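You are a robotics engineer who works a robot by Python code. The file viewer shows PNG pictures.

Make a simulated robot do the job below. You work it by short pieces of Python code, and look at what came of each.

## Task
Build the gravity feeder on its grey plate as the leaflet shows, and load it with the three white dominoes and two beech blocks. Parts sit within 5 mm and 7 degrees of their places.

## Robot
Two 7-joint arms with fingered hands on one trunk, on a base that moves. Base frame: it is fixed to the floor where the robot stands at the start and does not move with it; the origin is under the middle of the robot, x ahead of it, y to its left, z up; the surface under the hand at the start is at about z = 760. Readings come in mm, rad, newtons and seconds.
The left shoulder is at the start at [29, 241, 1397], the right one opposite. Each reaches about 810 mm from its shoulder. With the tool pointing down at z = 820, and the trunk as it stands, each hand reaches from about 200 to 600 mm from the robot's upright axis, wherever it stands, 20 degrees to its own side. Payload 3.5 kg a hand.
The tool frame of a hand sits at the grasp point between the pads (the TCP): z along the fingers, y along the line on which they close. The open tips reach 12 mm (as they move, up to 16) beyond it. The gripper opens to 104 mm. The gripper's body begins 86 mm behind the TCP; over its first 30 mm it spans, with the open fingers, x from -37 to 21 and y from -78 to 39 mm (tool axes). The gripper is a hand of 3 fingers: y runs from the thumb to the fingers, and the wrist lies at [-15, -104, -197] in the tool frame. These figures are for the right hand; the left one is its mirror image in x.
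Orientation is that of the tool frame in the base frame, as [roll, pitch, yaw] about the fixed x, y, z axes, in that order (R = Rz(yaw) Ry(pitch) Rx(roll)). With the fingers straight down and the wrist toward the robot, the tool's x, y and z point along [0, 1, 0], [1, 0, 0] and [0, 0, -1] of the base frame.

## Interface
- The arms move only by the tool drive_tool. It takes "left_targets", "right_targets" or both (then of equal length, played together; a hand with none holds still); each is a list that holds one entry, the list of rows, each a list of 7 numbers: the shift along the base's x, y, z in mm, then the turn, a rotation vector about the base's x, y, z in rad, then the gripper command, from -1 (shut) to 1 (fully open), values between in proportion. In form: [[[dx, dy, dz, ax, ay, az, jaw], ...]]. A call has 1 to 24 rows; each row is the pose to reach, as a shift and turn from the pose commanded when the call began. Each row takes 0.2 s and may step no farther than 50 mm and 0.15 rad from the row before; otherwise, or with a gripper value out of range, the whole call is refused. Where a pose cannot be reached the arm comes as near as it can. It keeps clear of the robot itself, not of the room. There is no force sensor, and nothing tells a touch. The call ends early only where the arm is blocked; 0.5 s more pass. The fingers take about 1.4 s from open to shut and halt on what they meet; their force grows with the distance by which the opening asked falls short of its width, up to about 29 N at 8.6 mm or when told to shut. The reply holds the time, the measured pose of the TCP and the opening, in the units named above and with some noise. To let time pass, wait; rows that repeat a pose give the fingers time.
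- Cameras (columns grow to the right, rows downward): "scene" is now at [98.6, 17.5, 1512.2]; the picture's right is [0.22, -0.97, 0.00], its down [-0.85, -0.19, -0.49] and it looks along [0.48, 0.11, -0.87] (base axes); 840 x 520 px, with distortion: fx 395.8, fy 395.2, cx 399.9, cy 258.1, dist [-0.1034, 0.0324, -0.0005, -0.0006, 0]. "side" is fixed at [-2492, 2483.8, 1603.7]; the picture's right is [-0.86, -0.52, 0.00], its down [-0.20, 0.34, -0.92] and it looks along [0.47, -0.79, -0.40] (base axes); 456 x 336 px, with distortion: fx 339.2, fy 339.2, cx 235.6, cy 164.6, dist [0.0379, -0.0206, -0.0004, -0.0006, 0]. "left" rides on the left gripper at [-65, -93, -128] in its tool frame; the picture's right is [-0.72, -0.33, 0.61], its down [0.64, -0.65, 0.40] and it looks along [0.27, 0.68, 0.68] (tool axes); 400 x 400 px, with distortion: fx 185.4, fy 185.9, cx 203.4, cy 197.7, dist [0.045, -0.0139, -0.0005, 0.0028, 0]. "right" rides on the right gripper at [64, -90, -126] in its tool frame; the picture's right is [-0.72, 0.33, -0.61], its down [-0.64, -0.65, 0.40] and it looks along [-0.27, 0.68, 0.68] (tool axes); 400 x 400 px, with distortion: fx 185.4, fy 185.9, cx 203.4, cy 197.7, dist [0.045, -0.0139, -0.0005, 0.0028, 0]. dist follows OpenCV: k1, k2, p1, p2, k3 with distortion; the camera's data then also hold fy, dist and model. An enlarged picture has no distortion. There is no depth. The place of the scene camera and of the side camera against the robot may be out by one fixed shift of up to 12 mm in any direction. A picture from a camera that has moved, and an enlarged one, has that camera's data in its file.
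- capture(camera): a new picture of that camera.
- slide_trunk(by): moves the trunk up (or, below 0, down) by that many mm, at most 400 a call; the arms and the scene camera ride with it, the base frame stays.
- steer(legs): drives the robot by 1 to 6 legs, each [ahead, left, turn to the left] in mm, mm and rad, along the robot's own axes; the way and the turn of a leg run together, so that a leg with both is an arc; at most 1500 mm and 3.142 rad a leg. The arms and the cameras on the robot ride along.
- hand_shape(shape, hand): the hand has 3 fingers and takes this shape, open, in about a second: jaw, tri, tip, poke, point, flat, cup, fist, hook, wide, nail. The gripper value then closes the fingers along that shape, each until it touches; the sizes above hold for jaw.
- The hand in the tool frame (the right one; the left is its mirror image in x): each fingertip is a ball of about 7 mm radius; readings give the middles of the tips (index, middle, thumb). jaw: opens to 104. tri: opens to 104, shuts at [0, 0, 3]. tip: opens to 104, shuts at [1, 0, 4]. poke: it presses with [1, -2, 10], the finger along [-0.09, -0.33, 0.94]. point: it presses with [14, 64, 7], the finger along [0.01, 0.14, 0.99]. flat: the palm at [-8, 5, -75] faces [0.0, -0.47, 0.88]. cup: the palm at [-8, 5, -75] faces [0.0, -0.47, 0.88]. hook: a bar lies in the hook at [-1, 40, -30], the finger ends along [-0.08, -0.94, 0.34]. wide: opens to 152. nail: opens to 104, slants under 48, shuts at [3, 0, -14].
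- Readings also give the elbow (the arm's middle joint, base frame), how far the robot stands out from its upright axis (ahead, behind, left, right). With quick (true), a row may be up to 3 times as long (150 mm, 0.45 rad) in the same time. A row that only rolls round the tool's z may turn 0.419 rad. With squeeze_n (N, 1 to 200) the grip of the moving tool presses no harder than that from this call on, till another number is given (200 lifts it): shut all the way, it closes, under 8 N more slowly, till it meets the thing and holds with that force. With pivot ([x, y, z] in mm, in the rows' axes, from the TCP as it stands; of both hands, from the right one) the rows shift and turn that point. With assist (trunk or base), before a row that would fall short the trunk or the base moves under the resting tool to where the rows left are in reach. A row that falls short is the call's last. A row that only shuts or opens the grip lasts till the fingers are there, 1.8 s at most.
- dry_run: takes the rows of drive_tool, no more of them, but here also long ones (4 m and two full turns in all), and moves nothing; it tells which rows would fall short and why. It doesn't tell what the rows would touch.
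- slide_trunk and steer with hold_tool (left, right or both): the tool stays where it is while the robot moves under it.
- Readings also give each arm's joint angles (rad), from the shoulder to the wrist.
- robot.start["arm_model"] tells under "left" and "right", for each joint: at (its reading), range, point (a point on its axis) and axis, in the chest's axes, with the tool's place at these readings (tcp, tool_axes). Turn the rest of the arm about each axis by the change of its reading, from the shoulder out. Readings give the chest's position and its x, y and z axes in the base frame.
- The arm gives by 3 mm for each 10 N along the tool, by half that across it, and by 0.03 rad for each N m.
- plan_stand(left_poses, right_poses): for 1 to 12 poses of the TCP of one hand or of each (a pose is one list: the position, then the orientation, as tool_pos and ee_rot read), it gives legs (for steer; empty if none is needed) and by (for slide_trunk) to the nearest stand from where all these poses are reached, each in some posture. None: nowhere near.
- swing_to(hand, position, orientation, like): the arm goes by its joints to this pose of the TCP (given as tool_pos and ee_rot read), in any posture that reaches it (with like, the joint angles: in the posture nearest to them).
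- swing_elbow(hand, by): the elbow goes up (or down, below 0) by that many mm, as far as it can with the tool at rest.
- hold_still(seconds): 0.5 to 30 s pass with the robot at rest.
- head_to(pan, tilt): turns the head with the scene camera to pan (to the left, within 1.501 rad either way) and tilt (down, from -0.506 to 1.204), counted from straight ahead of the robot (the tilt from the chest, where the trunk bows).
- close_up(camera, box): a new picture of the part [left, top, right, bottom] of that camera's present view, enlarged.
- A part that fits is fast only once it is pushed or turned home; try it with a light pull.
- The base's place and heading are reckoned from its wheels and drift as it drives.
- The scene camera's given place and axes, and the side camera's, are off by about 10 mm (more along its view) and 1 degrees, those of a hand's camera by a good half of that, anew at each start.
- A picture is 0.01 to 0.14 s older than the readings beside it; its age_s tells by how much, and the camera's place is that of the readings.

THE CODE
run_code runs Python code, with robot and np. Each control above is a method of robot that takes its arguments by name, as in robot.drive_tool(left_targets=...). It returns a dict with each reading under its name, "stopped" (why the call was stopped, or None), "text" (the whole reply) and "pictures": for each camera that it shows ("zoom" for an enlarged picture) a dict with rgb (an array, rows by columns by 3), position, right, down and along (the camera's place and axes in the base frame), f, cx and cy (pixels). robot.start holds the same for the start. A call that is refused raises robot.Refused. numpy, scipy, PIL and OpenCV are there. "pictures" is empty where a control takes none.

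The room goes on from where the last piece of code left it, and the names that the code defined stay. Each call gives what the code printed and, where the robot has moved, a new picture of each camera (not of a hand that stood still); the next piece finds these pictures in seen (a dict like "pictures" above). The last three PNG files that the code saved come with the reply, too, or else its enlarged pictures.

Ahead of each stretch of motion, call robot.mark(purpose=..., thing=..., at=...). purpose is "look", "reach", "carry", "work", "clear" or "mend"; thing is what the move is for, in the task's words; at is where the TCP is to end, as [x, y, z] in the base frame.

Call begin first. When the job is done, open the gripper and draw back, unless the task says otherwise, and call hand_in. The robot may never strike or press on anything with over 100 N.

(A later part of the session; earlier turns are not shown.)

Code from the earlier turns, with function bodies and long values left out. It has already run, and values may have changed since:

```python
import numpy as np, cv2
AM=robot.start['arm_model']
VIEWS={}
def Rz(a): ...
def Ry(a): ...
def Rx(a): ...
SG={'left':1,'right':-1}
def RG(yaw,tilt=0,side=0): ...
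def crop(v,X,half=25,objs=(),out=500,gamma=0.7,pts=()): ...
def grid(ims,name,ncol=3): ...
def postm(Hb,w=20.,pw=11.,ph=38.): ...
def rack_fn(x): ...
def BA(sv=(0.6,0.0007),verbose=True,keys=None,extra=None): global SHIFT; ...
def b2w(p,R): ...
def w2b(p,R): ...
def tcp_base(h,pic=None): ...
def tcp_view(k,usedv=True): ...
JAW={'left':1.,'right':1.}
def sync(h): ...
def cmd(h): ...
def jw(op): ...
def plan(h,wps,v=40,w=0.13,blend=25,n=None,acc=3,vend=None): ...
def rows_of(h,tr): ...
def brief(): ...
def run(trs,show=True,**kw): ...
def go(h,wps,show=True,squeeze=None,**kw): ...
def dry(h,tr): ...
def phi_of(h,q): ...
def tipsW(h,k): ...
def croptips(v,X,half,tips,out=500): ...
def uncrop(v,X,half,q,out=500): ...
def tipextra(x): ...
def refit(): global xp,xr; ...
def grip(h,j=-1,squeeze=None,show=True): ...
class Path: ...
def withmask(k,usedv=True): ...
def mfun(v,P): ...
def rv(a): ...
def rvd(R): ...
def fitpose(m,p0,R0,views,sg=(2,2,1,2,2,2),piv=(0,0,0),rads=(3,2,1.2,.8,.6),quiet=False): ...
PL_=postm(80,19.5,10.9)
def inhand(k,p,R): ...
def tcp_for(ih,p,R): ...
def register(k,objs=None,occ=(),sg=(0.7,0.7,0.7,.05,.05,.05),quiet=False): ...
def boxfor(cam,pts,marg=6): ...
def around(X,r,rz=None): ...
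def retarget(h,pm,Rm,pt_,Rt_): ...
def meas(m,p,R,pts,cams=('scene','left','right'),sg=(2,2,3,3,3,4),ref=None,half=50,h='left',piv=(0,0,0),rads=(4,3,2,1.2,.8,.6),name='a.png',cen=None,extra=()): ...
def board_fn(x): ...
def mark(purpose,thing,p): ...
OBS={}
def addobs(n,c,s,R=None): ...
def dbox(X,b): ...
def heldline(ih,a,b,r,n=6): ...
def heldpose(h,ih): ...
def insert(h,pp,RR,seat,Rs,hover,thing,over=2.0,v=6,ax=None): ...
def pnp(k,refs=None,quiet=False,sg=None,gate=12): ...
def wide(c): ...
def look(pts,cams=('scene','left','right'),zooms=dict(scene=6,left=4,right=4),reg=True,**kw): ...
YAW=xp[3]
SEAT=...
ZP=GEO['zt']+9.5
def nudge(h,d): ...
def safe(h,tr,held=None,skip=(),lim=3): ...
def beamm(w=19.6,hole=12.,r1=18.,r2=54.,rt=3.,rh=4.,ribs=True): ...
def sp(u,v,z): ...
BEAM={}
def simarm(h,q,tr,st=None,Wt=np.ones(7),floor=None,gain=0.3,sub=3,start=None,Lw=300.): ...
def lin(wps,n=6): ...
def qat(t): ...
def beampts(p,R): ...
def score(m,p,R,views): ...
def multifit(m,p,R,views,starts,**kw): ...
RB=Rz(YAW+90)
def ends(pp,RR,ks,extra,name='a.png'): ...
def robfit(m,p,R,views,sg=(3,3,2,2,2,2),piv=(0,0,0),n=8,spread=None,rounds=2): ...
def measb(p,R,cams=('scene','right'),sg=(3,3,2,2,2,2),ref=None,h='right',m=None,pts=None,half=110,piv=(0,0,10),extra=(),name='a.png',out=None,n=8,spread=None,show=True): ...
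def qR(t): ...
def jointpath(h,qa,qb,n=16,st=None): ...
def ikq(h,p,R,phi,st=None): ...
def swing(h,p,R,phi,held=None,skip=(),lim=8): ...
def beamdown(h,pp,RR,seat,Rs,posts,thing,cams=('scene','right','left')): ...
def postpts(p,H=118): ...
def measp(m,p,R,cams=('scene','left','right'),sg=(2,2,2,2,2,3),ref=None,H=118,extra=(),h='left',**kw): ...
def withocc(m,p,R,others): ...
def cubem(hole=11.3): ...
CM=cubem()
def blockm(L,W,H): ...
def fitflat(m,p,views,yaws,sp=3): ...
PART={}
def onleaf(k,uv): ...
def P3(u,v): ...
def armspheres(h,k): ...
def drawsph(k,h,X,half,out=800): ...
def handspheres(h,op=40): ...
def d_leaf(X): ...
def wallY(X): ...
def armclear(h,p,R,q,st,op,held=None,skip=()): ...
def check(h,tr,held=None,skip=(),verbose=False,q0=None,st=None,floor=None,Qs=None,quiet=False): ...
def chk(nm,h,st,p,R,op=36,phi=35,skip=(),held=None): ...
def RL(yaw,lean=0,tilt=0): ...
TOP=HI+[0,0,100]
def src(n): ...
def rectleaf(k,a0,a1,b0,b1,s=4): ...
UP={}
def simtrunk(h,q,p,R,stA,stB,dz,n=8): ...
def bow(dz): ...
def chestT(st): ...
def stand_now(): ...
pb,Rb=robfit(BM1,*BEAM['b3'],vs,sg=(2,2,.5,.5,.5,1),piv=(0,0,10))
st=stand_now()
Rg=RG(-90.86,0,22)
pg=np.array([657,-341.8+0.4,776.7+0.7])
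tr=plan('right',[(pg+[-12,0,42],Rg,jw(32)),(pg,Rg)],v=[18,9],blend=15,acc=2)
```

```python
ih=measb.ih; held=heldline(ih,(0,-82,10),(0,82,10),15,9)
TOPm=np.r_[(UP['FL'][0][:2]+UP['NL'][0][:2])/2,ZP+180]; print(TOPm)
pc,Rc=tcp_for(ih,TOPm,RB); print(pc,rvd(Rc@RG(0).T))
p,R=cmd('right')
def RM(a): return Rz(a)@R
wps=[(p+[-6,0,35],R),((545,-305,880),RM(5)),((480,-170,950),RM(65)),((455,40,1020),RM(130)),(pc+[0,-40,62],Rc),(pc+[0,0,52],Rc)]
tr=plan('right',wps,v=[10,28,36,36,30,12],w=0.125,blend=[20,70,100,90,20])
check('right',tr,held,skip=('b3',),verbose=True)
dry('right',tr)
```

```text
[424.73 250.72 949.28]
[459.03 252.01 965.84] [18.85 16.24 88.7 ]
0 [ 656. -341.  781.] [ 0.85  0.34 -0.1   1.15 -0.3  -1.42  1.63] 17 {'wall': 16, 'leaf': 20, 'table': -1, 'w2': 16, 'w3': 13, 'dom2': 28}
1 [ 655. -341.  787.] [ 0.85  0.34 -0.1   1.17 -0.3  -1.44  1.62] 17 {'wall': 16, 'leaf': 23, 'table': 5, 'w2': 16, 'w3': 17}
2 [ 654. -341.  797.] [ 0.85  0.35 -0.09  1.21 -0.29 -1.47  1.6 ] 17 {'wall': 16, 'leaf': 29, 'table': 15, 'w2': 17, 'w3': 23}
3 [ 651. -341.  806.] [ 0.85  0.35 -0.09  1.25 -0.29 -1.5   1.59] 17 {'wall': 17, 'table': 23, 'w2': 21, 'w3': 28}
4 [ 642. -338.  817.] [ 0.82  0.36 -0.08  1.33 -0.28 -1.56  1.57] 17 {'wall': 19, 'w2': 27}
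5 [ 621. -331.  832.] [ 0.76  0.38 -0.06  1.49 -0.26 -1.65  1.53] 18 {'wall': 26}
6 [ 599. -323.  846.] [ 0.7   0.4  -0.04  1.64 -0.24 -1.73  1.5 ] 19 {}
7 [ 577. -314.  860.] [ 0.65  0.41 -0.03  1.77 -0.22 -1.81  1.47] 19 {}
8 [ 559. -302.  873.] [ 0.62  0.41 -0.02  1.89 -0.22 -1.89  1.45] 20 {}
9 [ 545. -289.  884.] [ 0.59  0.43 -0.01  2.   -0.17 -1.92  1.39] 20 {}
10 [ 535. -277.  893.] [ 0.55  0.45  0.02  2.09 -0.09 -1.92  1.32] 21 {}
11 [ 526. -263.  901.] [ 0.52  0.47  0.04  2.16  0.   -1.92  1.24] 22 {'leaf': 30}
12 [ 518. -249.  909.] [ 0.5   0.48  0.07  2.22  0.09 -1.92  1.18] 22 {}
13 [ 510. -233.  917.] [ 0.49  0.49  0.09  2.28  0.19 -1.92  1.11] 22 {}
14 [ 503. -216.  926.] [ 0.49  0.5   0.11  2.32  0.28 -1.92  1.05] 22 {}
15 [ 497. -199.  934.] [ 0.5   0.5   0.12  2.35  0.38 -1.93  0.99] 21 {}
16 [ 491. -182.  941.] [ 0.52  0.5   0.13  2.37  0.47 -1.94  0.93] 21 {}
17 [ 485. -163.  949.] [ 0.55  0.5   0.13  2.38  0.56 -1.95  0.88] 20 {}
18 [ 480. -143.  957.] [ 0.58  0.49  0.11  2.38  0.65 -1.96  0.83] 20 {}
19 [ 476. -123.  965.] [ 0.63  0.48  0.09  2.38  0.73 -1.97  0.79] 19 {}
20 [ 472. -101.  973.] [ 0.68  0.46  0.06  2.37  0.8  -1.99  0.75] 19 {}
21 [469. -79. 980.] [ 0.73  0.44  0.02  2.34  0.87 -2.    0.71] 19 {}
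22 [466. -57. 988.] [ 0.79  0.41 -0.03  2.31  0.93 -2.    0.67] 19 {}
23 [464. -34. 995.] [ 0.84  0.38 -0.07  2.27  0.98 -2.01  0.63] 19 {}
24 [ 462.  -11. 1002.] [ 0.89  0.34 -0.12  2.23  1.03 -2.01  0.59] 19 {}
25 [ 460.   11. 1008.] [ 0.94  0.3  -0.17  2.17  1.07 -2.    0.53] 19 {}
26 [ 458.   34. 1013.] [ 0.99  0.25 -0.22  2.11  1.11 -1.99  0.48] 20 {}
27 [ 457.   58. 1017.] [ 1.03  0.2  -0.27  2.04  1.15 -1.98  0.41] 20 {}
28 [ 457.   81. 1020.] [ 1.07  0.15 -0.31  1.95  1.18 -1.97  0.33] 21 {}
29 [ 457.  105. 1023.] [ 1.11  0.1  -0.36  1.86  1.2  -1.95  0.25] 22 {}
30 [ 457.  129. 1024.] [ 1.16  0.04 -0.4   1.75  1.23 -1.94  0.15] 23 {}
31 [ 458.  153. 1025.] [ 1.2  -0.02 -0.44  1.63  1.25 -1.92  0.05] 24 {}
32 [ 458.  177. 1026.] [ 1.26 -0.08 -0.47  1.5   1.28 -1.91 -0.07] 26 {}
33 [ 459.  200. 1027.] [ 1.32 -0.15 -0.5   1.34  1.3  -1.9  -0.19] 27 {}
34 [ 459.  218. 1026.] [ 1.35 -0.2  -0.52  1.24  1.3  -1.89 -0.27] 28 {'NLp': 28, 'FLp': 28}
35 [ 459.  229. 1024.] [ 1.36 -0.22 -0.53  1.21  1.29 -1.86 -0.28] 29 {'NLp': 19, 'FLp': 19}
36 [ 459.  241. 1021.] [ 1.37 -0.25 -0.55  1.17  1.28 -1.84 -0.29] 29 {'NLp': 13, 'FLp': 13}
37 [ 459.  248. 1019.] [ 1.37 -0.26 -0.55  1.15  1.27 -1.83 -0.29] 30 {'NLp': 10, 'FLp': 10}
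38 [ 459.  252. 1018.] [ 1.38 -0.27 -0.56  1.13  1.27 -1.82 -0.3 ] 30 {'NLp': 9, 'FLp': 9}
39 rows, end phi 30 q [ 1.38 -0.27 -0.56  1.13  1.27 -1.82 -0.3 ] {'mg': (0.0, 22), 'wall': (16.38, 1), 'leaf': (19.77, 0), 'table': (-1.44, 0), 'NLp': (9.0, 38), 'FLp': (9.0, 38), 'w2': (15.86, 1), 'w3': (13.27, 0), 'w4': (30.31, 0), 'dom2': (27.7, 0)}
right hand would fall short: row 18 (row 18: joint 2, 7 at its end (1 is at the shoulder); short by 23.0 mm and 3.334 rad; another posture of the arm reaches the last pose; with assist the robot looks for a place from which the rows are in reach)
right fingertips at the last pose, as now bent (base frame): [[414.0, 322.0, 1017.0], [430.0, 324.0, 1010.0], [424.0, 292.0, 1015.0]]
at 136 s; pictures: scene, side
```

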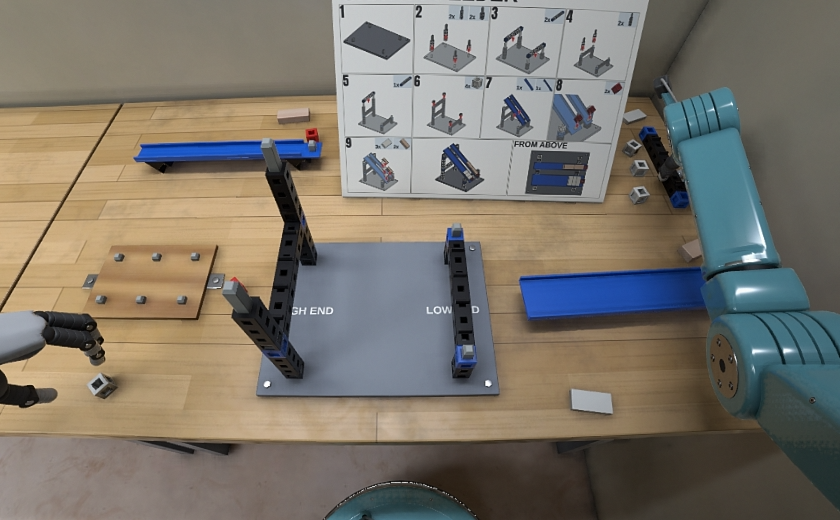

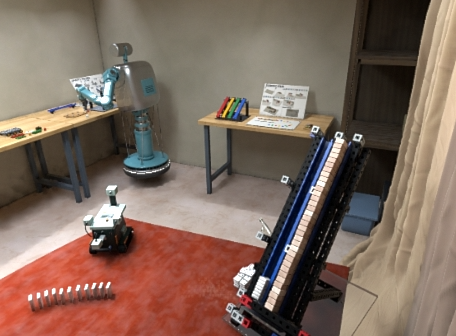

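```python
print(AM['right']['rng'].round(2).T)
for mid,a in (((560,-315,870),0),((540,-300,880),8),((520,-280,880),20)):
    tr=plan('right',[(p+[-6,0,35],R),(mid,RM(a))],v=[10,28],w=0.125,blend=[20])
    check('right',tr,held,skip=('b3',)); q1=check.q
    for ph in (35,45):
      for d in ([0,-45,58],[0,0,56]):
        qb=ikq('right',pc+d,Rc,ph); trj,Qs=jointpath('right',q1,qb,n=24); print('   ',ph,d,end=' '); check('right',trj,held,skip=('b3',),Qs=Qs)
print(np.array([np.r_[t[0],rvd(t[1]@R.T)] for t in trj]).round())
```

```text
[[-1.15 -0.4  -2.57  0.03 -2.86 -2.01 -3.  ]
 [ 2.97  2.57  2.57  2.51  2.86  2.01  3.  ]]
10 rows, end phi 19 q [ 0.64  0.41 -0.02  1.84 -0.26 -1.89  1.49] {'mg': (0.12, 9), 'wall': (16.38, 2), 'leaf': (19.7, 0), 'table': (-1.57, 0), 'w2': (15.86, 1), 'w3': (13.2, 0), 'w4': (30.24, 0), 'dom2': (27.66, 0)}
    35 [0, -45, 58] 24 rows, end phi 35 q [ 1.37 -0.11 -0.61  1.27  1.42 -1.83 -0.24] {'mg': (0.12, 1), 'wall': (42.3, 0), 'leaf': (-14.81, 7), 'FL': (33.35, 16), 'NLp': (27.86, 21), 'FLp': (28.41, 22)}
    35 [0, 0, 56] 24 rows, end phi 35 q [ 1.41 -0.23 -0.63  1.13  1.35 -1.78 -0.28] {'mg': (0.12, 0), 'wall': (42.3, 0), 'leaf': (-14.73, 5), 'FL': (7.64, 15), 'NL': (37.24, 21), 'hibeam': (43.75, 14), 'NLp': (5.78, 22), 'FLp': (-0.41, 21)}
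    45 [0, -45, 58] 24 rows, end phi 45 q [ 1.44 -0.04 -0.75  1.27  1.56 -1.72 -0.24] {'mg': (0.12, 0), 'wall': (42.3, 0), 'leaf': (-14.77, 6), 'FL': (32.17, 15), 'NL': (44.52, 20), 'NLp': (27.44, 21), 'FLp': (28.59, 22)}
    45 [0, 0, 56] 24 rows, end phi 45 q [ 1.47 -0.16 -0.76  1.13  1.5  -1.68 -0.27] {'mg': (0.12, 0), 'wall': (42.3, 0), 'leaf': (-14.82, 7), 'FL': (3.01, 15), 'NL': (36.91, 21), 'hibeam': (43.94, 14), 'NLp': (5.58, 22), 'FLp': (-0.53, 21)}
11 rows, end phi 21 q [ 0.56  0.44  0.01  2.   -0.16 -1.91  1.4 ] {'mg': (0.1, 10), 'wall': (16.38, 2), 'leaf': (19.69, 0), 'table': (-1.58, 0), 'w2': (15.86, 1), 'w3': (13.19, 0), 'w4': (30.23, 0), 'dom2': (27.66, 0)}
    35 [0, -45, 58] 24 rows, end phi 35 q [ 1.37 -0.11 -0.61  1.27  1.42 -1.83 -0.24] {'mg': (0.1, 0), 'leaf': (-14.41, 4), 'FL': (42.12, 15), 'NL': (44.82, 20), 'NLp': (28.43, 21), 'FLp': (29.3, 22)}
    35 [0, 0, 56] 24 rows, end phi 35 q [ 1.41 -0.23 -0.63  1.13  1.35 -1.78 -0.28] {'mg': (0.1, 0), 'leaf': (-14.77, 5), 'FL': (13.81, 15), 'NL': (36.38, 20), 'NLp': (5.67, 22), 'FLp': (0.85, 21)}
    45 [0, -45, 58] 24 rows, end phi 45 q [ 1.44 -0.04 -0.75  1.27  1.56 -1.72 -0.24] {'mg': (0.1, 0), 'leaf': (-14.73, 4), 'FL': (40.0, 15), 'NL': (43.71, 20), 'NLp': (27.84, 21), 'FLp': (29.51, 22)}
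    45 [0, 0, 56] 24 rows, end phi 45 q [ 1.47 -0.16 -0.76  1.13  1.5  -1.68 -0.27] {'mg': (0.1, 0), 'leaf': (-14.77, 5), 'FL': (13.02, 15), 'NL': (34.79, 20), 'NLp': (5.46, 22), 'FLp': (1.51, 21)}
12 rows, end phi 23 q [ 0.45  0.48  0.07  2.14 -0.01 -1.86  1.29] {'mg': (0.15, 11), 'wall': (16.38, 2), 'leaf': (19.67, 0), 'table': (-1.61, 0), 'w2': (15.86, 1), 'w3': (13.18, 0), 'w4': (30.21, 0), 'dom2': (27.65, 0)}
    35 [0, -45, 58] 24 rows, end phi 35 q [ 1.37 -0.11 -0.61  1.27  1.42 -1.83 -0.24] {'mg': (0.15, 0), 'leaf': (8.55, 2), 'NL': (44.62, 20), 'FR': (41.24, 10), 'NLp': (28.67, 21), 'FLp': (30.07, 22)}
    35 [0, 0, 56] 24 rows, end phi 35 q [ 1.41 -0.23 -0.63  1.13  1.35 -1.78 -0.28] {'mg': (0.15, 0), 'leaf': (4.35, 3), 'FL': (23.51, 15), 'NL': (35.35, 20), 'NLp': (5.93, 22), 'FLp': (2.18, 21)}
    45 [0, -45, 58] 24 rows, end phi 45 q [ 1.44 -0.04 -0.75  1.27  1.56 -1.72 -0.24] {'mg': (0.15, 0), 'leaf': (8.65, 2), 'NL': (43.48, 20), 'FR': (44.81, 10), 'NLp': (27.98, 21), 'FLp': (30.06, 21)}
    45 [0, 0, 56] 24 rows, end phi 45 q [ 1.47 -0.16 -0.76  1.13  1.5  -1.68 -0.27] {'mg': (0.15, 0), 'leaf': (5.24, 3), 'FL': (22.73, 14), 'NL': (33.84, 20), 'NLp': (4.51, 21), 'FLp': (1.03, 20)}
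[[ 520. -280.  880.    0.   -0.   20.]
 [ 532. -251.  872.    3.    2.   27.]
 [ 543. -221.  866.    5.    4.   34.]
 [ 552. -191.  862.    7.    6.   41.]
 [ 560. -160.  861.    8.    7.   49.]
 [ 566. -130.  862.   10.    8.   56.]
 [ 570.  -99.  865.   11.    9.   64.]
 [ 572.  -69.  869.   12.   10.   72.]
 [ 573.  -40.  875.   13.   10.   79.]
 [ 572.  -12.  883.   13.   10.   87.]
 [ 569.   15.  891.   13.   10.   95.]
 [ 565.   41.  900.   13.   10.  102.]
 [ 560.   66.  910.   13.   10.  110.]
 [ 554.   89.  920.   12.    9.  117.]
 [ 546.  111.  931.   12.    9.  124.]
 [ 538.  131.  941.   11.    8.  131.]
 [ 529.  150.  952.   10.    7.  138.]
 [ 520.  168.  963.    9.    6.  145.]
 [ 510.  184.  973.    7.    5.  152.]
 [ 500.  200.  983.    6.    4.  158.]
 [ 490.  214.  993.    5.    2.  164.]
 [ 479.  227. 1003.    3.    1.  170.]
 [ 469.  240. 1012.    2.   -1.  175.]
 [ 459.  251. 1021.   -1.    2. -179.]]
at 136 s; pictures: none, as the robot has not moved
```

```python
for t1,t2,t3,z2,z3 in ((0,0,0,915,975),(-5,-12,-10,925,985),(-6,-15,-12,930,995)):
    wps=[(p+[-6,0,35],R),((545,-305,870),Ry(t1)@RM(5)),((480,-170,z2),Ry(t2)@RM(65)),((465,40,z3),Ry(t3)@RM(130)),(pc+[0,-45,58],Rc),(pc+[0,0,48],Rc)]
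    tr=plan('right',wps,v=[10,28,36,36,30,12],w=0.125,blend=[20,70,100,90,20])
    check('right',tr,held,skip=('b3',))
```

```text
39 rows, end phi 33 q [ 1.38 -0.25 -0.6   1.14  1.31 -1.79 -0.3 ] {'mg': (0.12, 9), 'wall': (16.38, 1), 'leaf': (19.78, 0), 'table': (-1.42, 0), 'FL': (43.0, 38), 'NL': (43.0, 38), 'NLp': (5.0, 38), 'FLp': (5.0, 38), 'w2': (15.86, 1), 'w3': (13.28, 0), 'w4': (30.32, 0), 'dom2': (27.71, 0)}
39 rows, end phi 42 q [ 1.44 -0.18 -0.73  1.14  1.45 -1.7  -0.28] {'mg': (0.03, 18), 'wall': (16.38, 1), 'leaf': (19.79, 0), 'table': (-1.41, 0), 'FL': (43.0, 38), 'NL': (43.0, 38), 'NLp': (5.0, 38), 'FLp': (5.0, 38), 'w2': (15.86, 1), 'w3': (13.29, 0), 'w4': (30.33, 0), 'dom2': (27.71, 0)}
39 rows, end phi 44 q [ 1.45 -0.17 -0.76  1.14  1.48 -1.68 -0.27] {'mg': (0.01, 18), 'wall': (16.38, 1), 'leaf': (19.79, 0), 'table': (-1.4, 0), 'FL': (43.0, 38), 'NL': (43.0, 38), 'NLp': (5.0, 38), 'FLp': (5.0, 38), 'w2': (15.86, 1), 'w3': (13.29, 0), 'w4': (30.33, 0), 'dom2': (27.71, 0)}
at 136 s; pictures: none, as the robot has not moved
```

```python
wps=[(p+[-6,0,35],R),((545,-305,870),RM(5)),((480,-170,915),RM(65)),((465,40,975),RM(130)),(pc+[0,-45,58],Rc),(pc+[0,0,48],Rc)]
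tr=plan('right',wps,v=[10,28,36,36,30,12],w=0.125,blend=[20,70,100,90,20])
mark('carry','third beam',pc+[0,0,48]); OBS.pop('b3')
run({'right':tr[:22]})
pp,RR=measb(*heldpose('right',ih),('scene','right'),sg=(3,3,3,3,3,3))
```

```text
left cmd [322.53 493.38 825.52] err [-0.43  0.79 -0.62] [-0.03  0.05  0.13] w 41.2 tips [[-5.3, 28.5, 4.0], [10.8, 28.2, 3.6], [-0.4, -28.9, 3.2]] q [-0.45  0.68  0.71  2.36  1.31 -1.38 -0.55] elb [-17. 575. 937.]
right cmd [473.01 -72.1  942.97] err [-0.49 -0.43  0.13] [-0.22 -0.16 -0.04] w 14.3 tips [[5.6, 14.6, 3.3], [-10.2, 14.5, 3.3], [0.0, -17.0, 3.2]] q [ 0.62  0.61 -0.1   2.33  0.91 -1.73  0.75] elb [ 223. -281.  912.]
t 140.6 chest [  77.8   128.05 1133.  ] stopped None
pnp sw175 1800 [ 0.13  0.07 -0.18  0.   -0.01  0.01] sd [0.11 0.1  0.1 ] med 0.19
pnp rw177 1800 [ 0.42 -0.4  -0.03 -0.08  0.11 -0.09] sd [0.12 0.08 0.12] med 0.15
scores [715, 714, 714, 713, 713, 708, 574, 497, 321, 307]
part-ref [-0.05 -0.72 -2.64] [-2.33 -1.84  0.2 ]
tcp-cmd [ 0.13 -0.44 -0.78] inhand [24.59 -2.18 29.86] [-24.63   0.09   0.11]
at 141 s; pictures: scene, right, side, a.png
```

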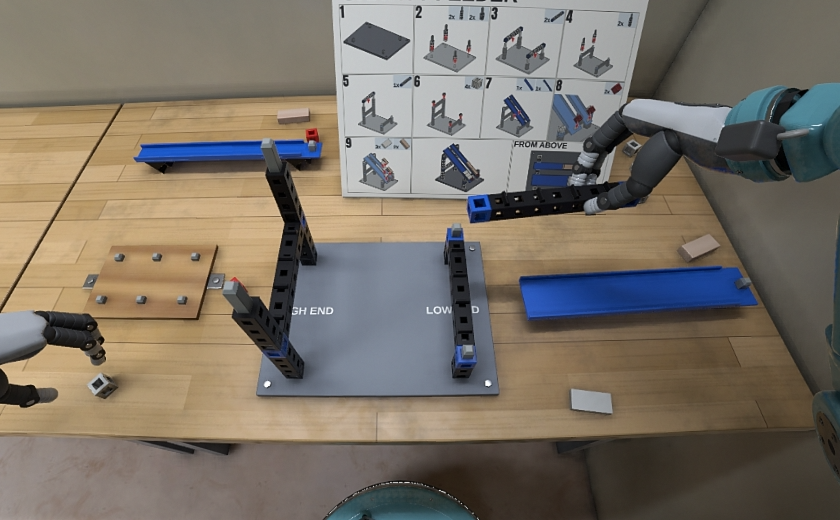

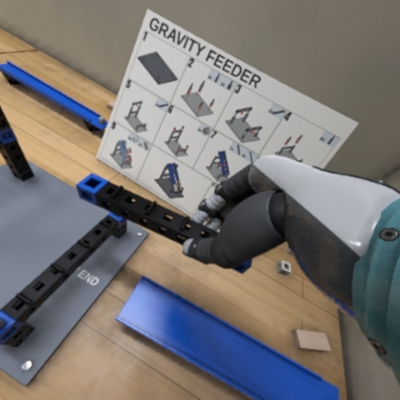

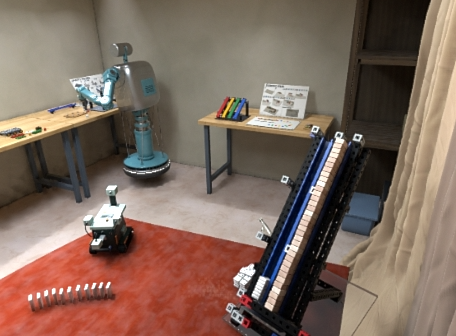

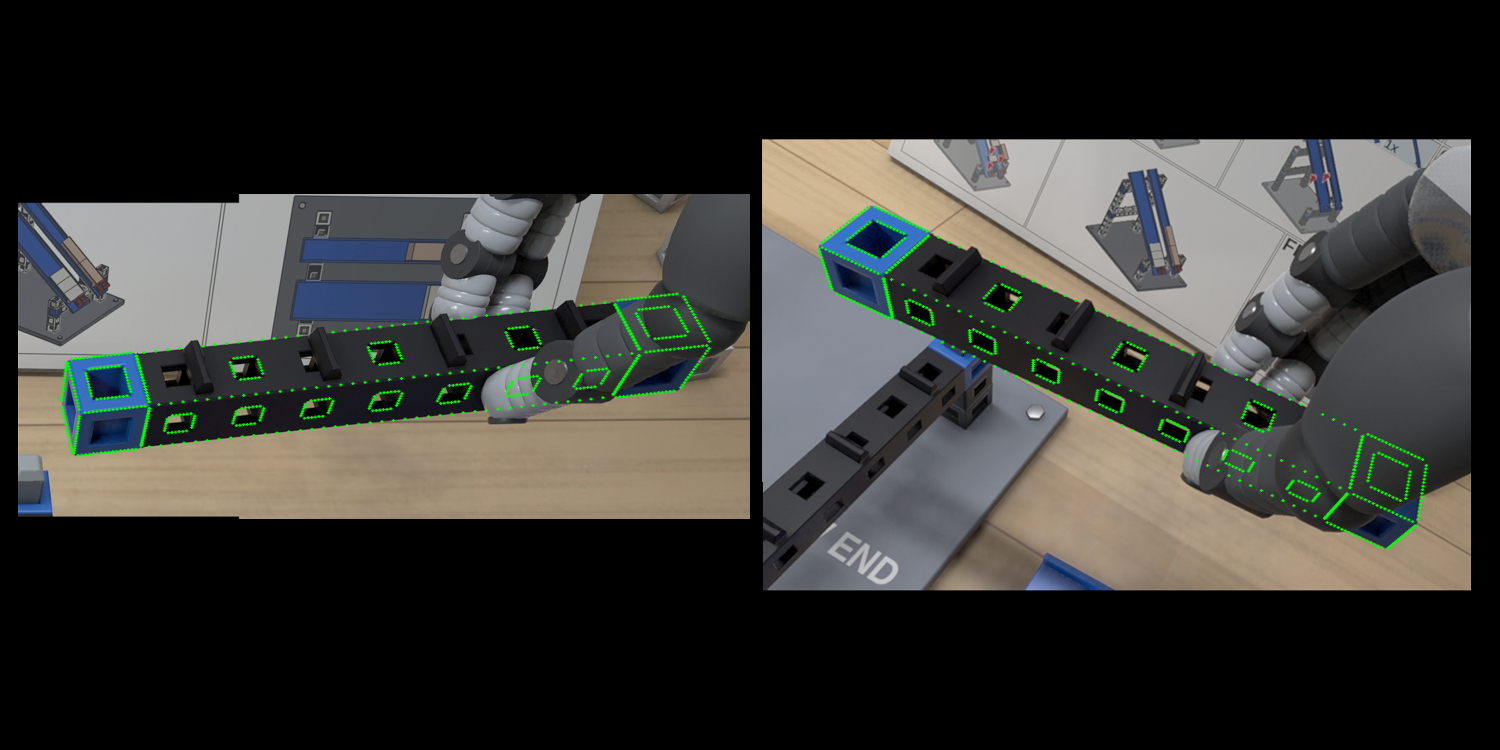

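```python
KWIDE=look([[x,y,z] for x in(400,465) for y in(-360,-30) for z in(760,810)],('scene','right')); print(KWIDE)
ih=measb.ih; held=heldline(ih,(0,-82,10),(0,82,10),15,9); pc,Rc=tcp_for(ih,TOPm,RB); print(pc)
tr=plan('right',[((465,40,980),RM(130)),(pc+[0,-45,58],Rc),(pc+[0,0,48],Rc)],v=[36,30,12],w=0.125,blend=[90,20])
safe('right',tr,held); dry('right',tr)
mark('carry','third beam',pc+[0,0,48]); run({'right':tr})
POSTS=[(PL_,*UP['FL']),(PL_,*UP['NL'])]
pp,RR=measb(*heldpose('right',ih),('scene','right','left'),sg=(3,3,3,3,3,3),ref=(TOPm,RB),show=False); ends(pp,RR,measb.ks,POSTS)
```

```text
['s179', 'r180']
[459.54 252.6  966.17]
18 rows, end phi 38 q [ 1.44 -0.24 -0.66  1.06  1.39 -1.76 -0.29] {'mg': (0.17, 17), 'FL': (43.0, 17), 'NL': (43.0, 17), 'NLp': (5.0, 17), 'FLp': (5.0, 17)}
every row is in reach
right fingertips at the last pose, as now bent (base frame): [[415.0, 322.0, 1013.0], [430.0, 325.0, 1006.0], [425.0, 292.0, 1011.0]]
left cmd [322.53 493.38 825.52] err [-0.51  0.91 -0.42] [ 0.05 -0.02  0.13] w 41.2 tips [[-5.3, 28.5, 4.0], [10.8, 28.2, 3.6], [-0.4, -28.9, 3.2]] q [-0.45  0.68  0.72  2.37  1.32 -1.39 -0.55] elb [-17. 575. 937.]
right cmd [ 459.54  252.6  1014.17] err [-0.42  0.82 -0.07] [ 0.12 -0.11  0.21] w 14.3 tips [[5.6, 14.6, 3.3], [-10.2, 14.5, 3.3], [0.0, -17.0, 3.2]] q [ 1.6  -0.09 -1.03  1.06  1.78 -1.52 -0.29] elb [ 397.  -62. 1094.]
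t 144.7 chest [  78.42  128.17 1132.7 ] stopped None
pnp sw181 1800 [ 0.11  0.07 -0.17  0.   -0.01  0.  ] sd [0.12 0.11 0.1 ] med 0.19
pnp rw183 899 [-1.   -0.11 -0.19 -0.04 -0.02  0.01] sd [0.21 0.3  0.16] med 0.21
pnp lw185 1280 [ 0.37  0.19  0.51  0.07 -0.06  0.04] sd [0.05 0.07 0.06] med 0.2
scores [727, 727, 727, 727, 726, 726, 726, 726, 725, 564]
part-ref [ 0.25  2.02 46.43] [ 0.27 -0.73  0.31]
tcp-cmd [ 0.12  2.01 -1.06] inhand [24.33 -2.12 30.22] [-25.25   0.08   0.24]
at 145 s; pictures: scene, right, side, a.png
```

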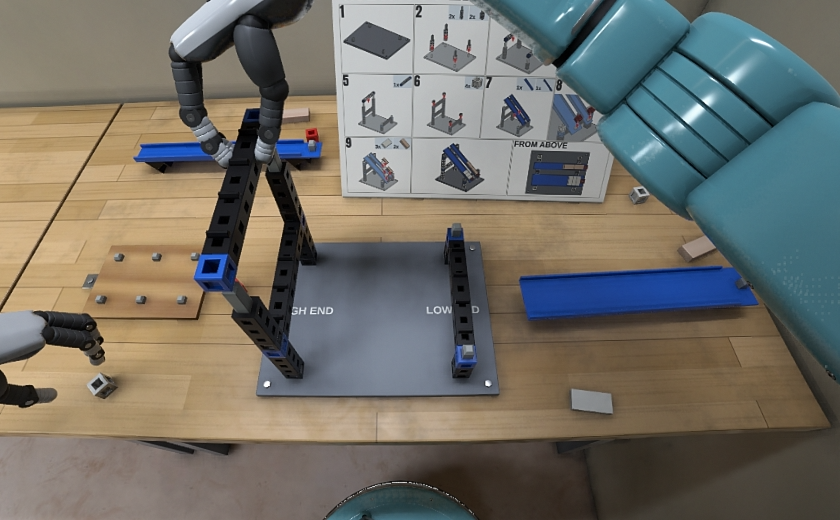

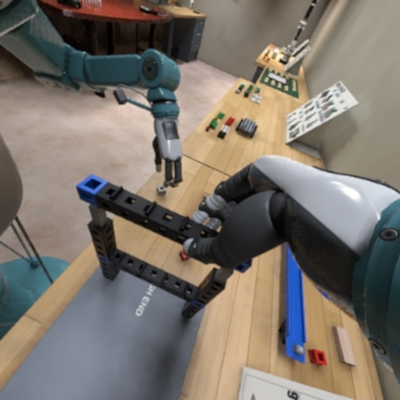

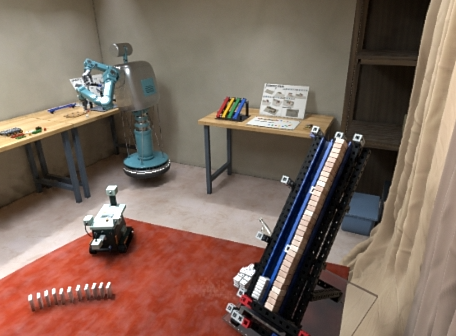

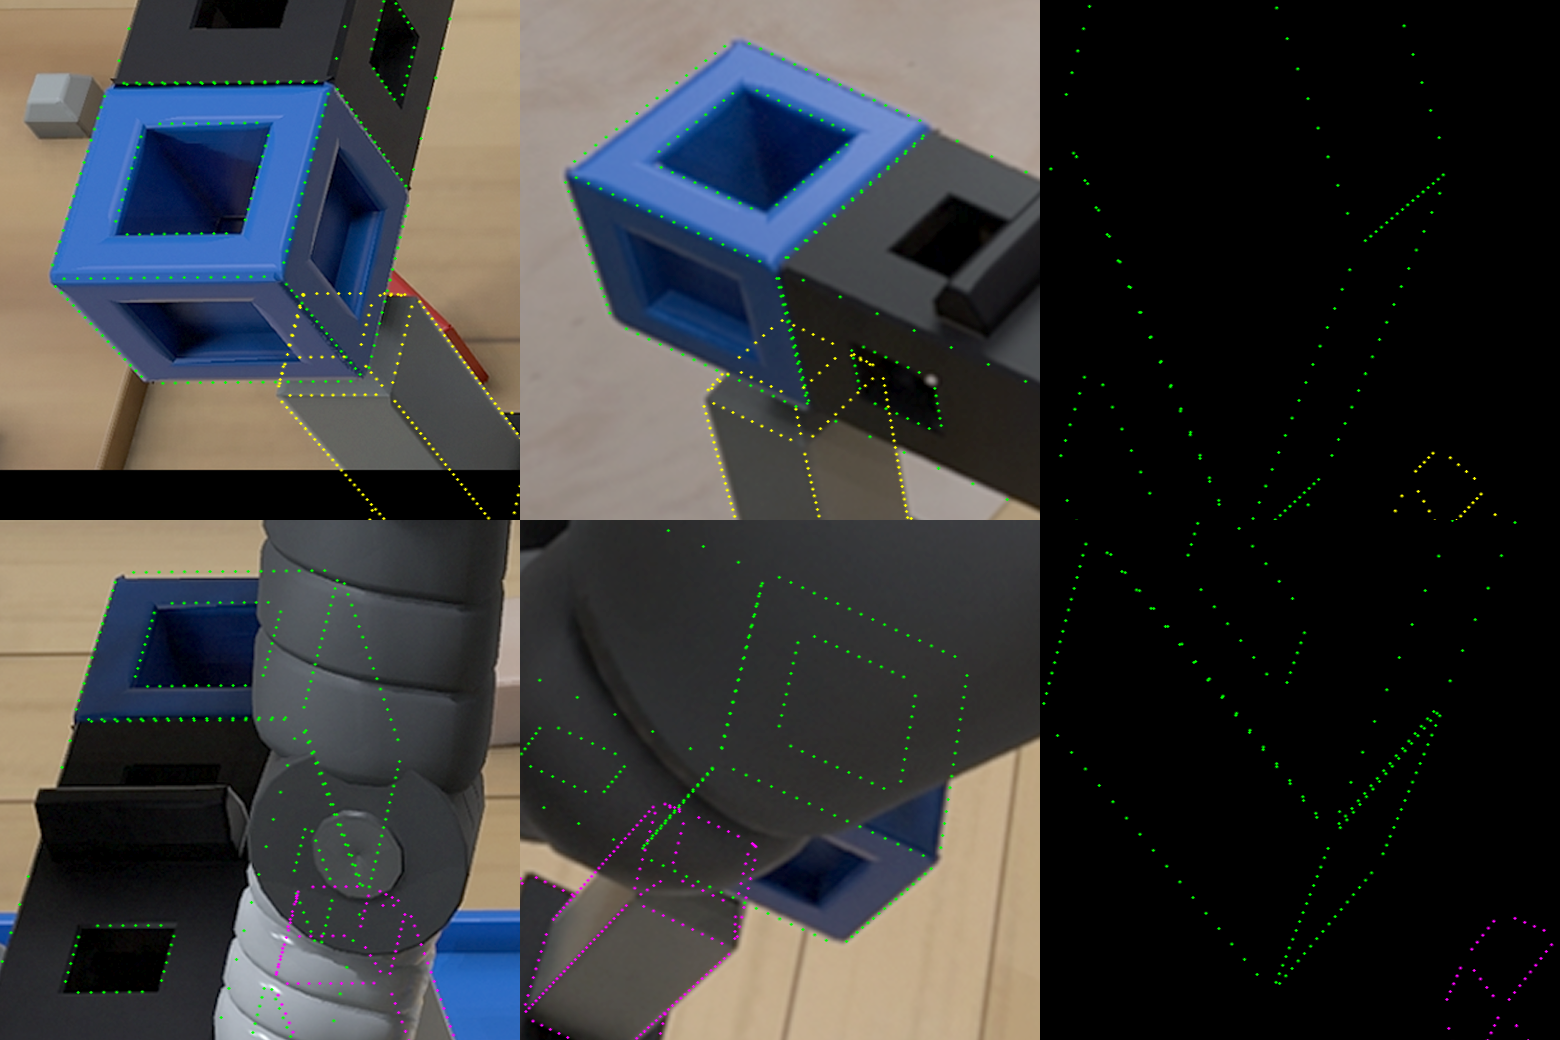

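```python
pp,RR,pc,Rc=beamdown('right',pp,RR,TOPm,RB,POSTS,'third beam',cams=('scene','right'))
```

```text
pnp sw187 1800 [ 0.07  0.07 -0.26  0.   -0.01  0.  ] sd [0.12 0.1  0.1 ] med 0.19
pnp rw189 898 [ 0.03 -1.45 -0.47 -0.04 -0.08  0.  ] sd [0.23 0.32 0.15] med 0.2
scores [735, 735, 735, 735, 734, 734, 734, 734, 734, 734]
part-ref [-0.21 -0.52 29.  ] [-0.02  0.07  0.18]
tcp-cmd [ 0.1   1.61 -1.33] inhand [24.47 -2.3  30.18] [-25.43  -0.08   0.68]
left cmd [322.53 493.38 825.52] err [-0.43  0.79 -0.52] [-0.03  0.05  0.13] w 41.2 tips [[-5.3, 28.5, 4.0], [10.8, 28.2, 3.6], [-0.4, -28.9, 3.2]] q [-0.45  0.68  0.71  2.36  1.31 -1.38 -0.55] elb [-16. 575. 940.]
right cmd [459.71 250.88 965.84] err [-0.05 -0.36  0.46] [-0.15  0.21  0.15] w 14.6 tips [[5.6, 14.6, 3.3], [-10.1, 13.7, 4.6], [1.2, -16.0, 3.5]] q [ 1.61 -0.03 -1.25  1.08  1.92 -1.37 -0.36] elb [ 396.  -77. 1092.]
t 148.2 chest [  77.59  130.3  1133.2 ] stopped None
pnp sw191 1787 [ 0.1   0.08 -0.21  0.01 -0.01  0.  ] sd [0.13 0.11 0.1 ] med 0.18
pnp rw193 895 [-0.59 -1.32  0.08 -0.03 -0.01 -0.1 ] sd [0.24 0.24 0.14] med 0.2
scores [688, 688, 688, 688, 688, 688, 688, 687, 687, 687]
part-ref [-0.61  0.16 -0.24] [-0.34 -0.06 -0.39]
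tcp-cmd [-0.21  1.52 -0.23] inhand [24.82 -1.94 30.17] [-25.51   0.14   0.02]
at 148 s; pictures: scene, right, side, b.png, a.png
```

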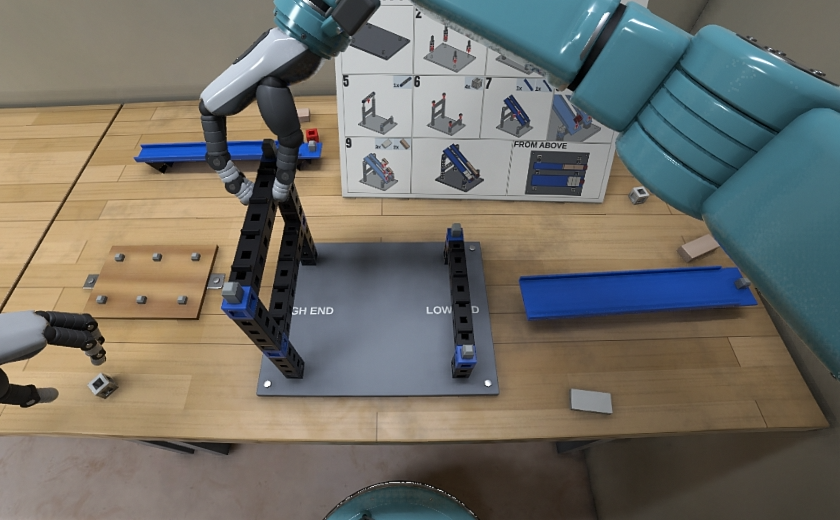

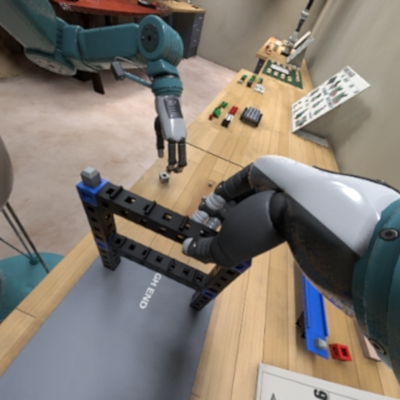

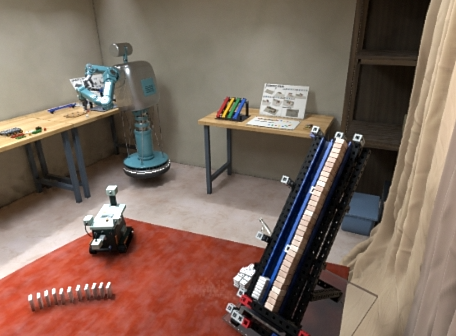

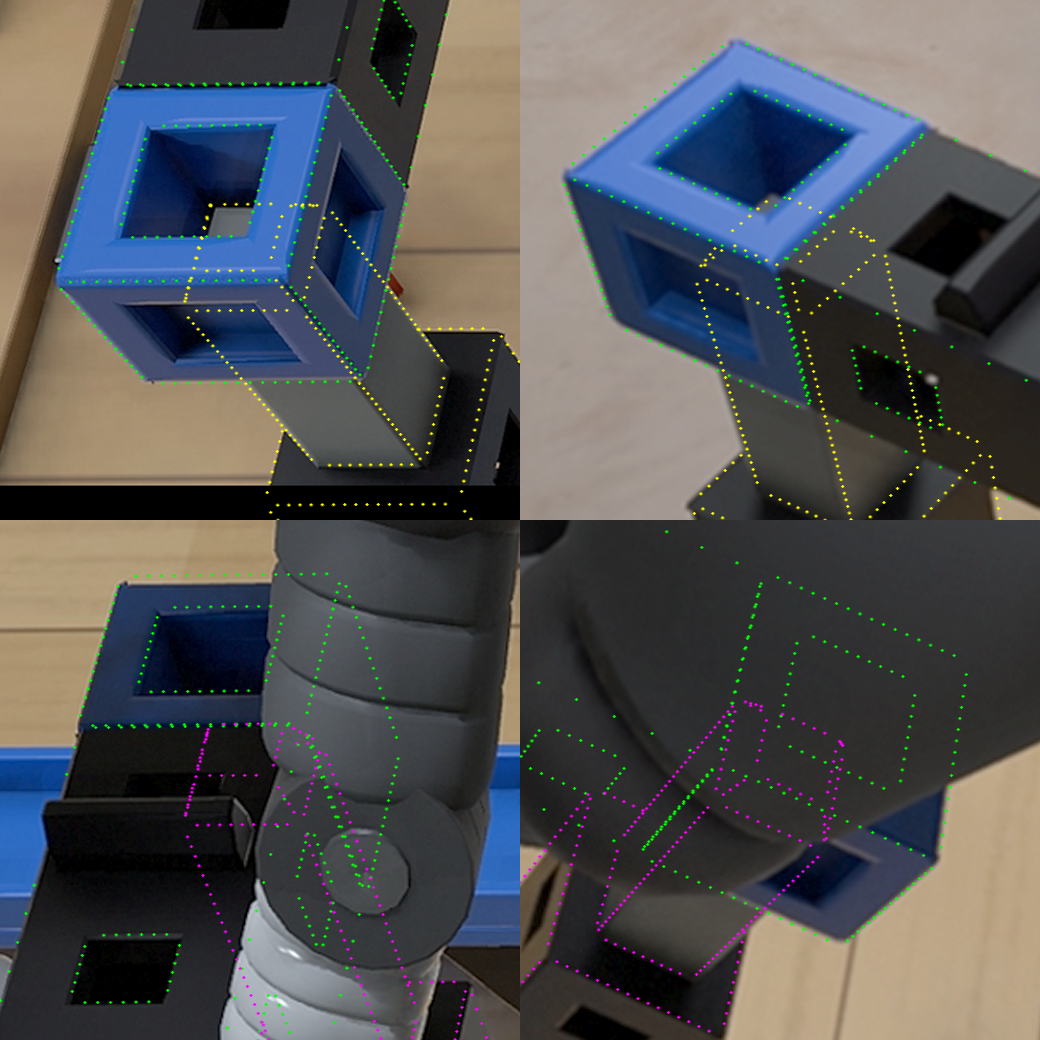

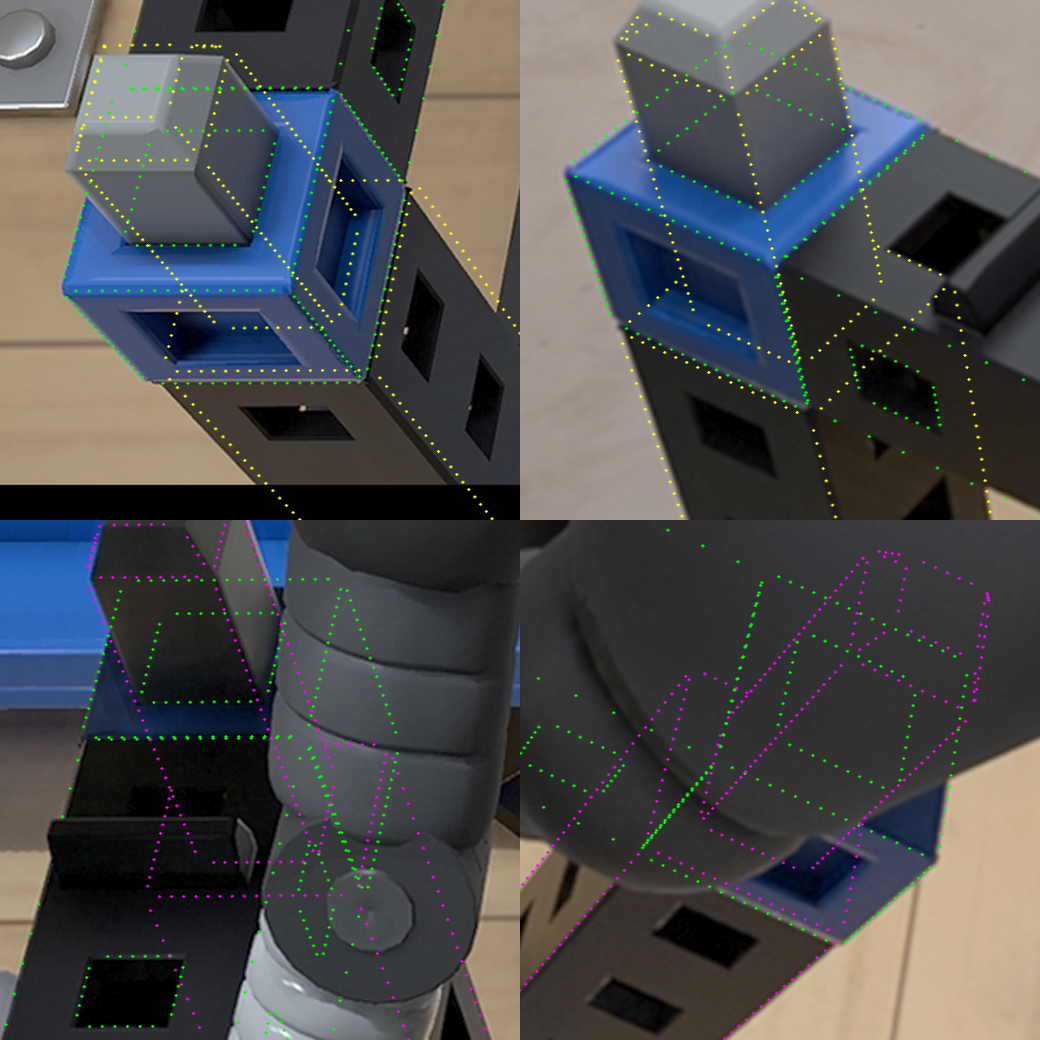

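```python
TOPs=pp.copy(); addobs('topbeam',(424.5,250.8,961.8),(180,20,25)); st=stand_now(); print(st)
CAP={'NL':np.r_[pp[:2]+(RR@[0,80,0])[:2],ZP+200],'FL':np.r_[pp[:2]+(RR@[0,-80,0])[:2],ZP+200],'NR':np.r_[SEAT['NR'][:2],ZP+60],'FR':np.r_[SEAT['FR'][:2],ZP+60]}; print(CAP)
def cubegrasp(h,p,yaw,lean,zc=None):
    R=RG(yaw,0,lean); a=np.radians(abs(lean)); zc=zc or 7.5+1.7+11*np.sin(a)+4*np.cos(a)+(2 if lean==0 else 0)
    mid=R@[2.3*SG[h],0,3.6]; mid[2]=0
    return np.array(p,float)+[0,0,zc]-mid,R
for n,opts in (('w4',((11.2,0),(-78.8,15),(-78.8,25))),('w3',((-0.3,0),(-90.3,25),(-90.3,35),(-90.3,45))),('w2',((-56.8,20),(-56.8,30),(-56.8,40),(33.2,0)))):
    for y,ln in opts:
        g,Rg=cubegrasp('right',PART[n][0],y,ln); chk(f'{n} {y} {ln}','right',st,g,Rg,30,20,skip=(n,))
for n in('FL','FR','NR'):
  for y in(90,0,-90):
    for ln in (0,30):
        g,Rg=cubegrasp('right',CAP[n],y+YAW,ln); chk(f'{n} {y} {ln}','right',st,g+[0,0,26],Rg,20,40,skip=())
for y in(-90,0):
  for ph in(30,50):
    g,Rg=cubegrasp('left',CAP['NL'],y+YAW,0); chk(f'left NL {y}','left',st,g+[0,0,26],Rg,20,ph)
```

```text
(9.0, 130.6, -0.28, -263.8)
{'NL': array([344.12, 251.89, 969.28]), 'FL': array([504.11, 249.88, 969.28]), 'NR': array([343.71,  51.31, 829.28]), 'FR': array([503.71,  50.37, 829.28])}
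w4 11.2 0  [ 0.71  0.48  0.02  1.33  0.64 -1.27 -0.33] {'mg': np.float64(0.73), 'leaf': 36, 'table': 4, 'w3': 12}
w4 -78.8 15 [ 0.73  0.31 -0.17  1.43 -0.24 -1.59  1.46] {'mg': np.float64(0.42), 'leaf': 20, 'table': 2, 'w3': 31}
w4 -78.8 25 [ 0.6   0.33 -0.12  1.56 -0.24 -1.46  1.56] {'mg': np.float64(0.55), 'leaf': 21, 'table': 2, 'w3': 32}
w3 -0.3 0  [ 0.96  0.46 -0.11  0.96  0.53 -1.1  -0.2 ] {'reach': 40, 'mg': np.float64(0.86), 'table': 4, 'w2': -1, 'w4': 10}
w3 -90.3 25 [ 0.9   0.28 -0.22  1.08 -0.32 -1.4   1.77] {'mg': np.float64(0.61), 'leaf': -2, 'table': 2, 'w2': 28, 'w4': 35}
w3 -90.3 35 [ 0.77  0.3  -0.19  1.23 -0.36 -1.29  1.88] {'mg': np.float64(0.7), 'leaf': 16, 'table': 2, 'w2': 29, 'w4': 28}
w3 -90.3 45 [ 0.67  0.3  -0.16  1.32 -0.43 -1.15  2.02] {'mg': np.float64(0.7), 'leaf': 18, 'table': 2, 'w2': 29, 'w4': 21}
w2 -56.8 20 [ 1.06  0.35 -0.2   0.78  0.03 -0.99  1.09] {'reach': 23, 'mg': np.float64(0.75), 'leaf': -8, 'table': 2, 'w3': 15}
w2 -56.8 30 [ 0.94  0.39 -0.14  0.93  0.13 -0.89  1.12] {'reach': 37, 'mg': np.float64(0.79), 'leaf': 13, 'table': 2, 'w3': 13}
w2 -56.8 40 [ 0.84  0.41 -0.09  1.    0.24 -0.75  1.14] {'reach': 44, 'mg': np.float64(0.82), 'wall': 41, 'leaf': 35, 'table': 2, 'w3': 11, 'w4': 41}
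w2 33.2 0  NONE d=631
FL 90 0    [ 1.41 -0.19 -0.7   1.29  1.11 -1.68 -0.42] {'mg': np.float64(0.21), 'FLp': 15, 'topbeam': 25}
FL 90 30   [ 1.69 -0.35 -0.64  0.39  1.45 -1.75 -0.63] {'reach': 1, 'mg': np.float64(0.05), 'FLp': 13, 'topbeam': 23}
FL 0 0     NONE d=468
FL 0 30    [ 1.16 -0.14 -0.8   1.85  0.37 -1.79  1.3 ] {'mg': np.float64(0.22), 'FLp': 13, 'topbeam': 23}
FL -90 0   NONE d=616
FL -90 30  NONE d=554
FR 90 0    [ 0.98  0.37 -0.61  1.69  1.26 -1.63 -0.7 ] {'mg': np.float64(0.37), 'FR': 13, 'lobeam': 26}
FR 90 30   [ 1.2   0.22 -0.67  1.06  1.53 -1.84 -0.7 ] {'mg': np.float64(0.17), 'FR': 11, 'lobeam': 24}
FR 0 0     [ 0.85  0.24 -0.78  2.08  0.19 -1.91  0.86] {'mg': np.float64(0.09), 'FR': 13, 'lobeam': 26}
FR 0 30    [ 0.65  0.49 -0.57  2.18  0.56 -1.41  1.05] {'mg': np.float64(0.34), 'FR': 11, 'lobeam': 24}
FR -90 0   NONE d=480
FR -90 30  NONE d=409
NR 90 0    [ 0.65  0.49 -0.57  2.37  1.19 -1.7  -0.34] {'mg': np.float64(0.15), 'NR': 13, 'lobeam': 26}
NR 90 30   [ 0.78  0.43 -0.6   1.95  1.58 -1.79 -0.25] {'mg': np.float64(0.22), 'NR': 11, 'lobeam': 24}
NR 0 0     NONE d=216
NR 0 30    NONE d=177
NR -90 0   NONE d=361
NR -90 30  NONE d=314
left NL -90 NONE d=271
left NL -90 [ 1.17  0.71 -0.52  2.37  1.75 -1.68 -0.07] {'mg': np.float64(0.14), 'NLp': 15, 'topbeam': 25}
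left NL 0  NONE d=193
left NL 0  NONE d=193
at 148 s; pictures: none, as the robot has not moved
```

```python
def meascube(n,cams,h=None,name='a.png',m=None,half=45,show=True):
    m=m or CM; p0,y0=PART[n]; ks=look(around(p0+[0,0,10],35,15),cams); vs=[withmask(k) for k in ks]
    p,y=fitflat(m,p0,vs,[y0],sp=1.5); print(n,p,round(y,2),'d',p-p0,round(y-y0,2)); PART[n]=(p,y)
    for k in ks:
        c=VIEWS[k]['cam']
        if c!='scene': t=tcp_view(k); print(c,'tcp-cmd',t[0]-cmd(c)[0],rvd(t[1]@cmd(c)[1].T)); meascube.err=t[0]-cmd(c)[0]
    if show: grid([crop(v,p+[0,0,10],half,[(m,p,Rz(y))],560) for v in vs],name,len(vs))
    return p,y
p1,y1=meascube('w1',('scene','left'))
p,R=cmd('right'); j0=JAW['right']; JAW['right']=jw(38)
g4,Rg4=cubegrasp('right',PART['w4'][0],PART['w4'][1],0)
for ex in ((450,170,1005),(430,120,1000)):
    tr=plan('right',[(p+[-4,0,38],R),(ex,RG(80,0,15))],v=[12,28],blend=14); check('right',tr); q1=check.q
    for d in([-25,0,70],[-40,0,80]):
        qb=ikq('right',g4+d,Rg4,20); trj,Qs=jointpath('right',q1,qb,n=24); check('right',trj,Qs=Qs)
JAW['right']=j0
```

```text
pnp lw196 1296 [ 0.33  0.21  0.51  0.08 -0.05  0.04] sd [0.05 0.07 0.06] med 0.21
w1 [322.33 493.2  759.78] -39.45 d [-0.18  0.13  0.  ] -0.03
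left tcp-cmd [-0.82  0.41 -0.57] [ 0.05 -0.02  0.09]
9 rows, end phi 78 q [ 1.67  0.35 -1.24  1.64  1.8  -1.26 -0.05] {'mg': (0.38, 0), 'FL': (26.03, 0), 'FLp': (27.3, 5), 'topbeam': (8.66, 1)}
24 rows, end phi 20 q [ 0.71  0.54  0.07  1.57  0.67 -1.49 -0.23] {'mg': (0.51, 23), 'leaf': (10.62, 21), 'topbeam': (41.59, 0)}
24 rows, end phi 20 q [ 0.67  0.55  0.11  1.65  0.68 -1.54 -0.21] {'mg': (0.46, 23), 'leaf': (27.01, 21), 'topbeam': (41.59, 0)}
10 rows, end phi 77 q [ 1.62  0.52 -1.2   1.82  1.82 -1.27 -0.04] {'mg': (0.38, 0), 'FL': (26.25, 0), 'FLp': (30.19, 0), 'topbeam': (8.66, 1)}
24 rows, end phi 20 q [ 0.71  0.54  0.07  1.57  0.67 -1.49 -0.23] {'mg': (0.51, 23), 'leaf': (14.48, 21)}
24 rows, end phi 20 q [ 0.67  0.55  0.11  1.65  0.68 -1.54 -0.21] {'mg': (0.46, 23), 'leaf': (30.8, 21)}
at 148 s; pictures: a.png
```

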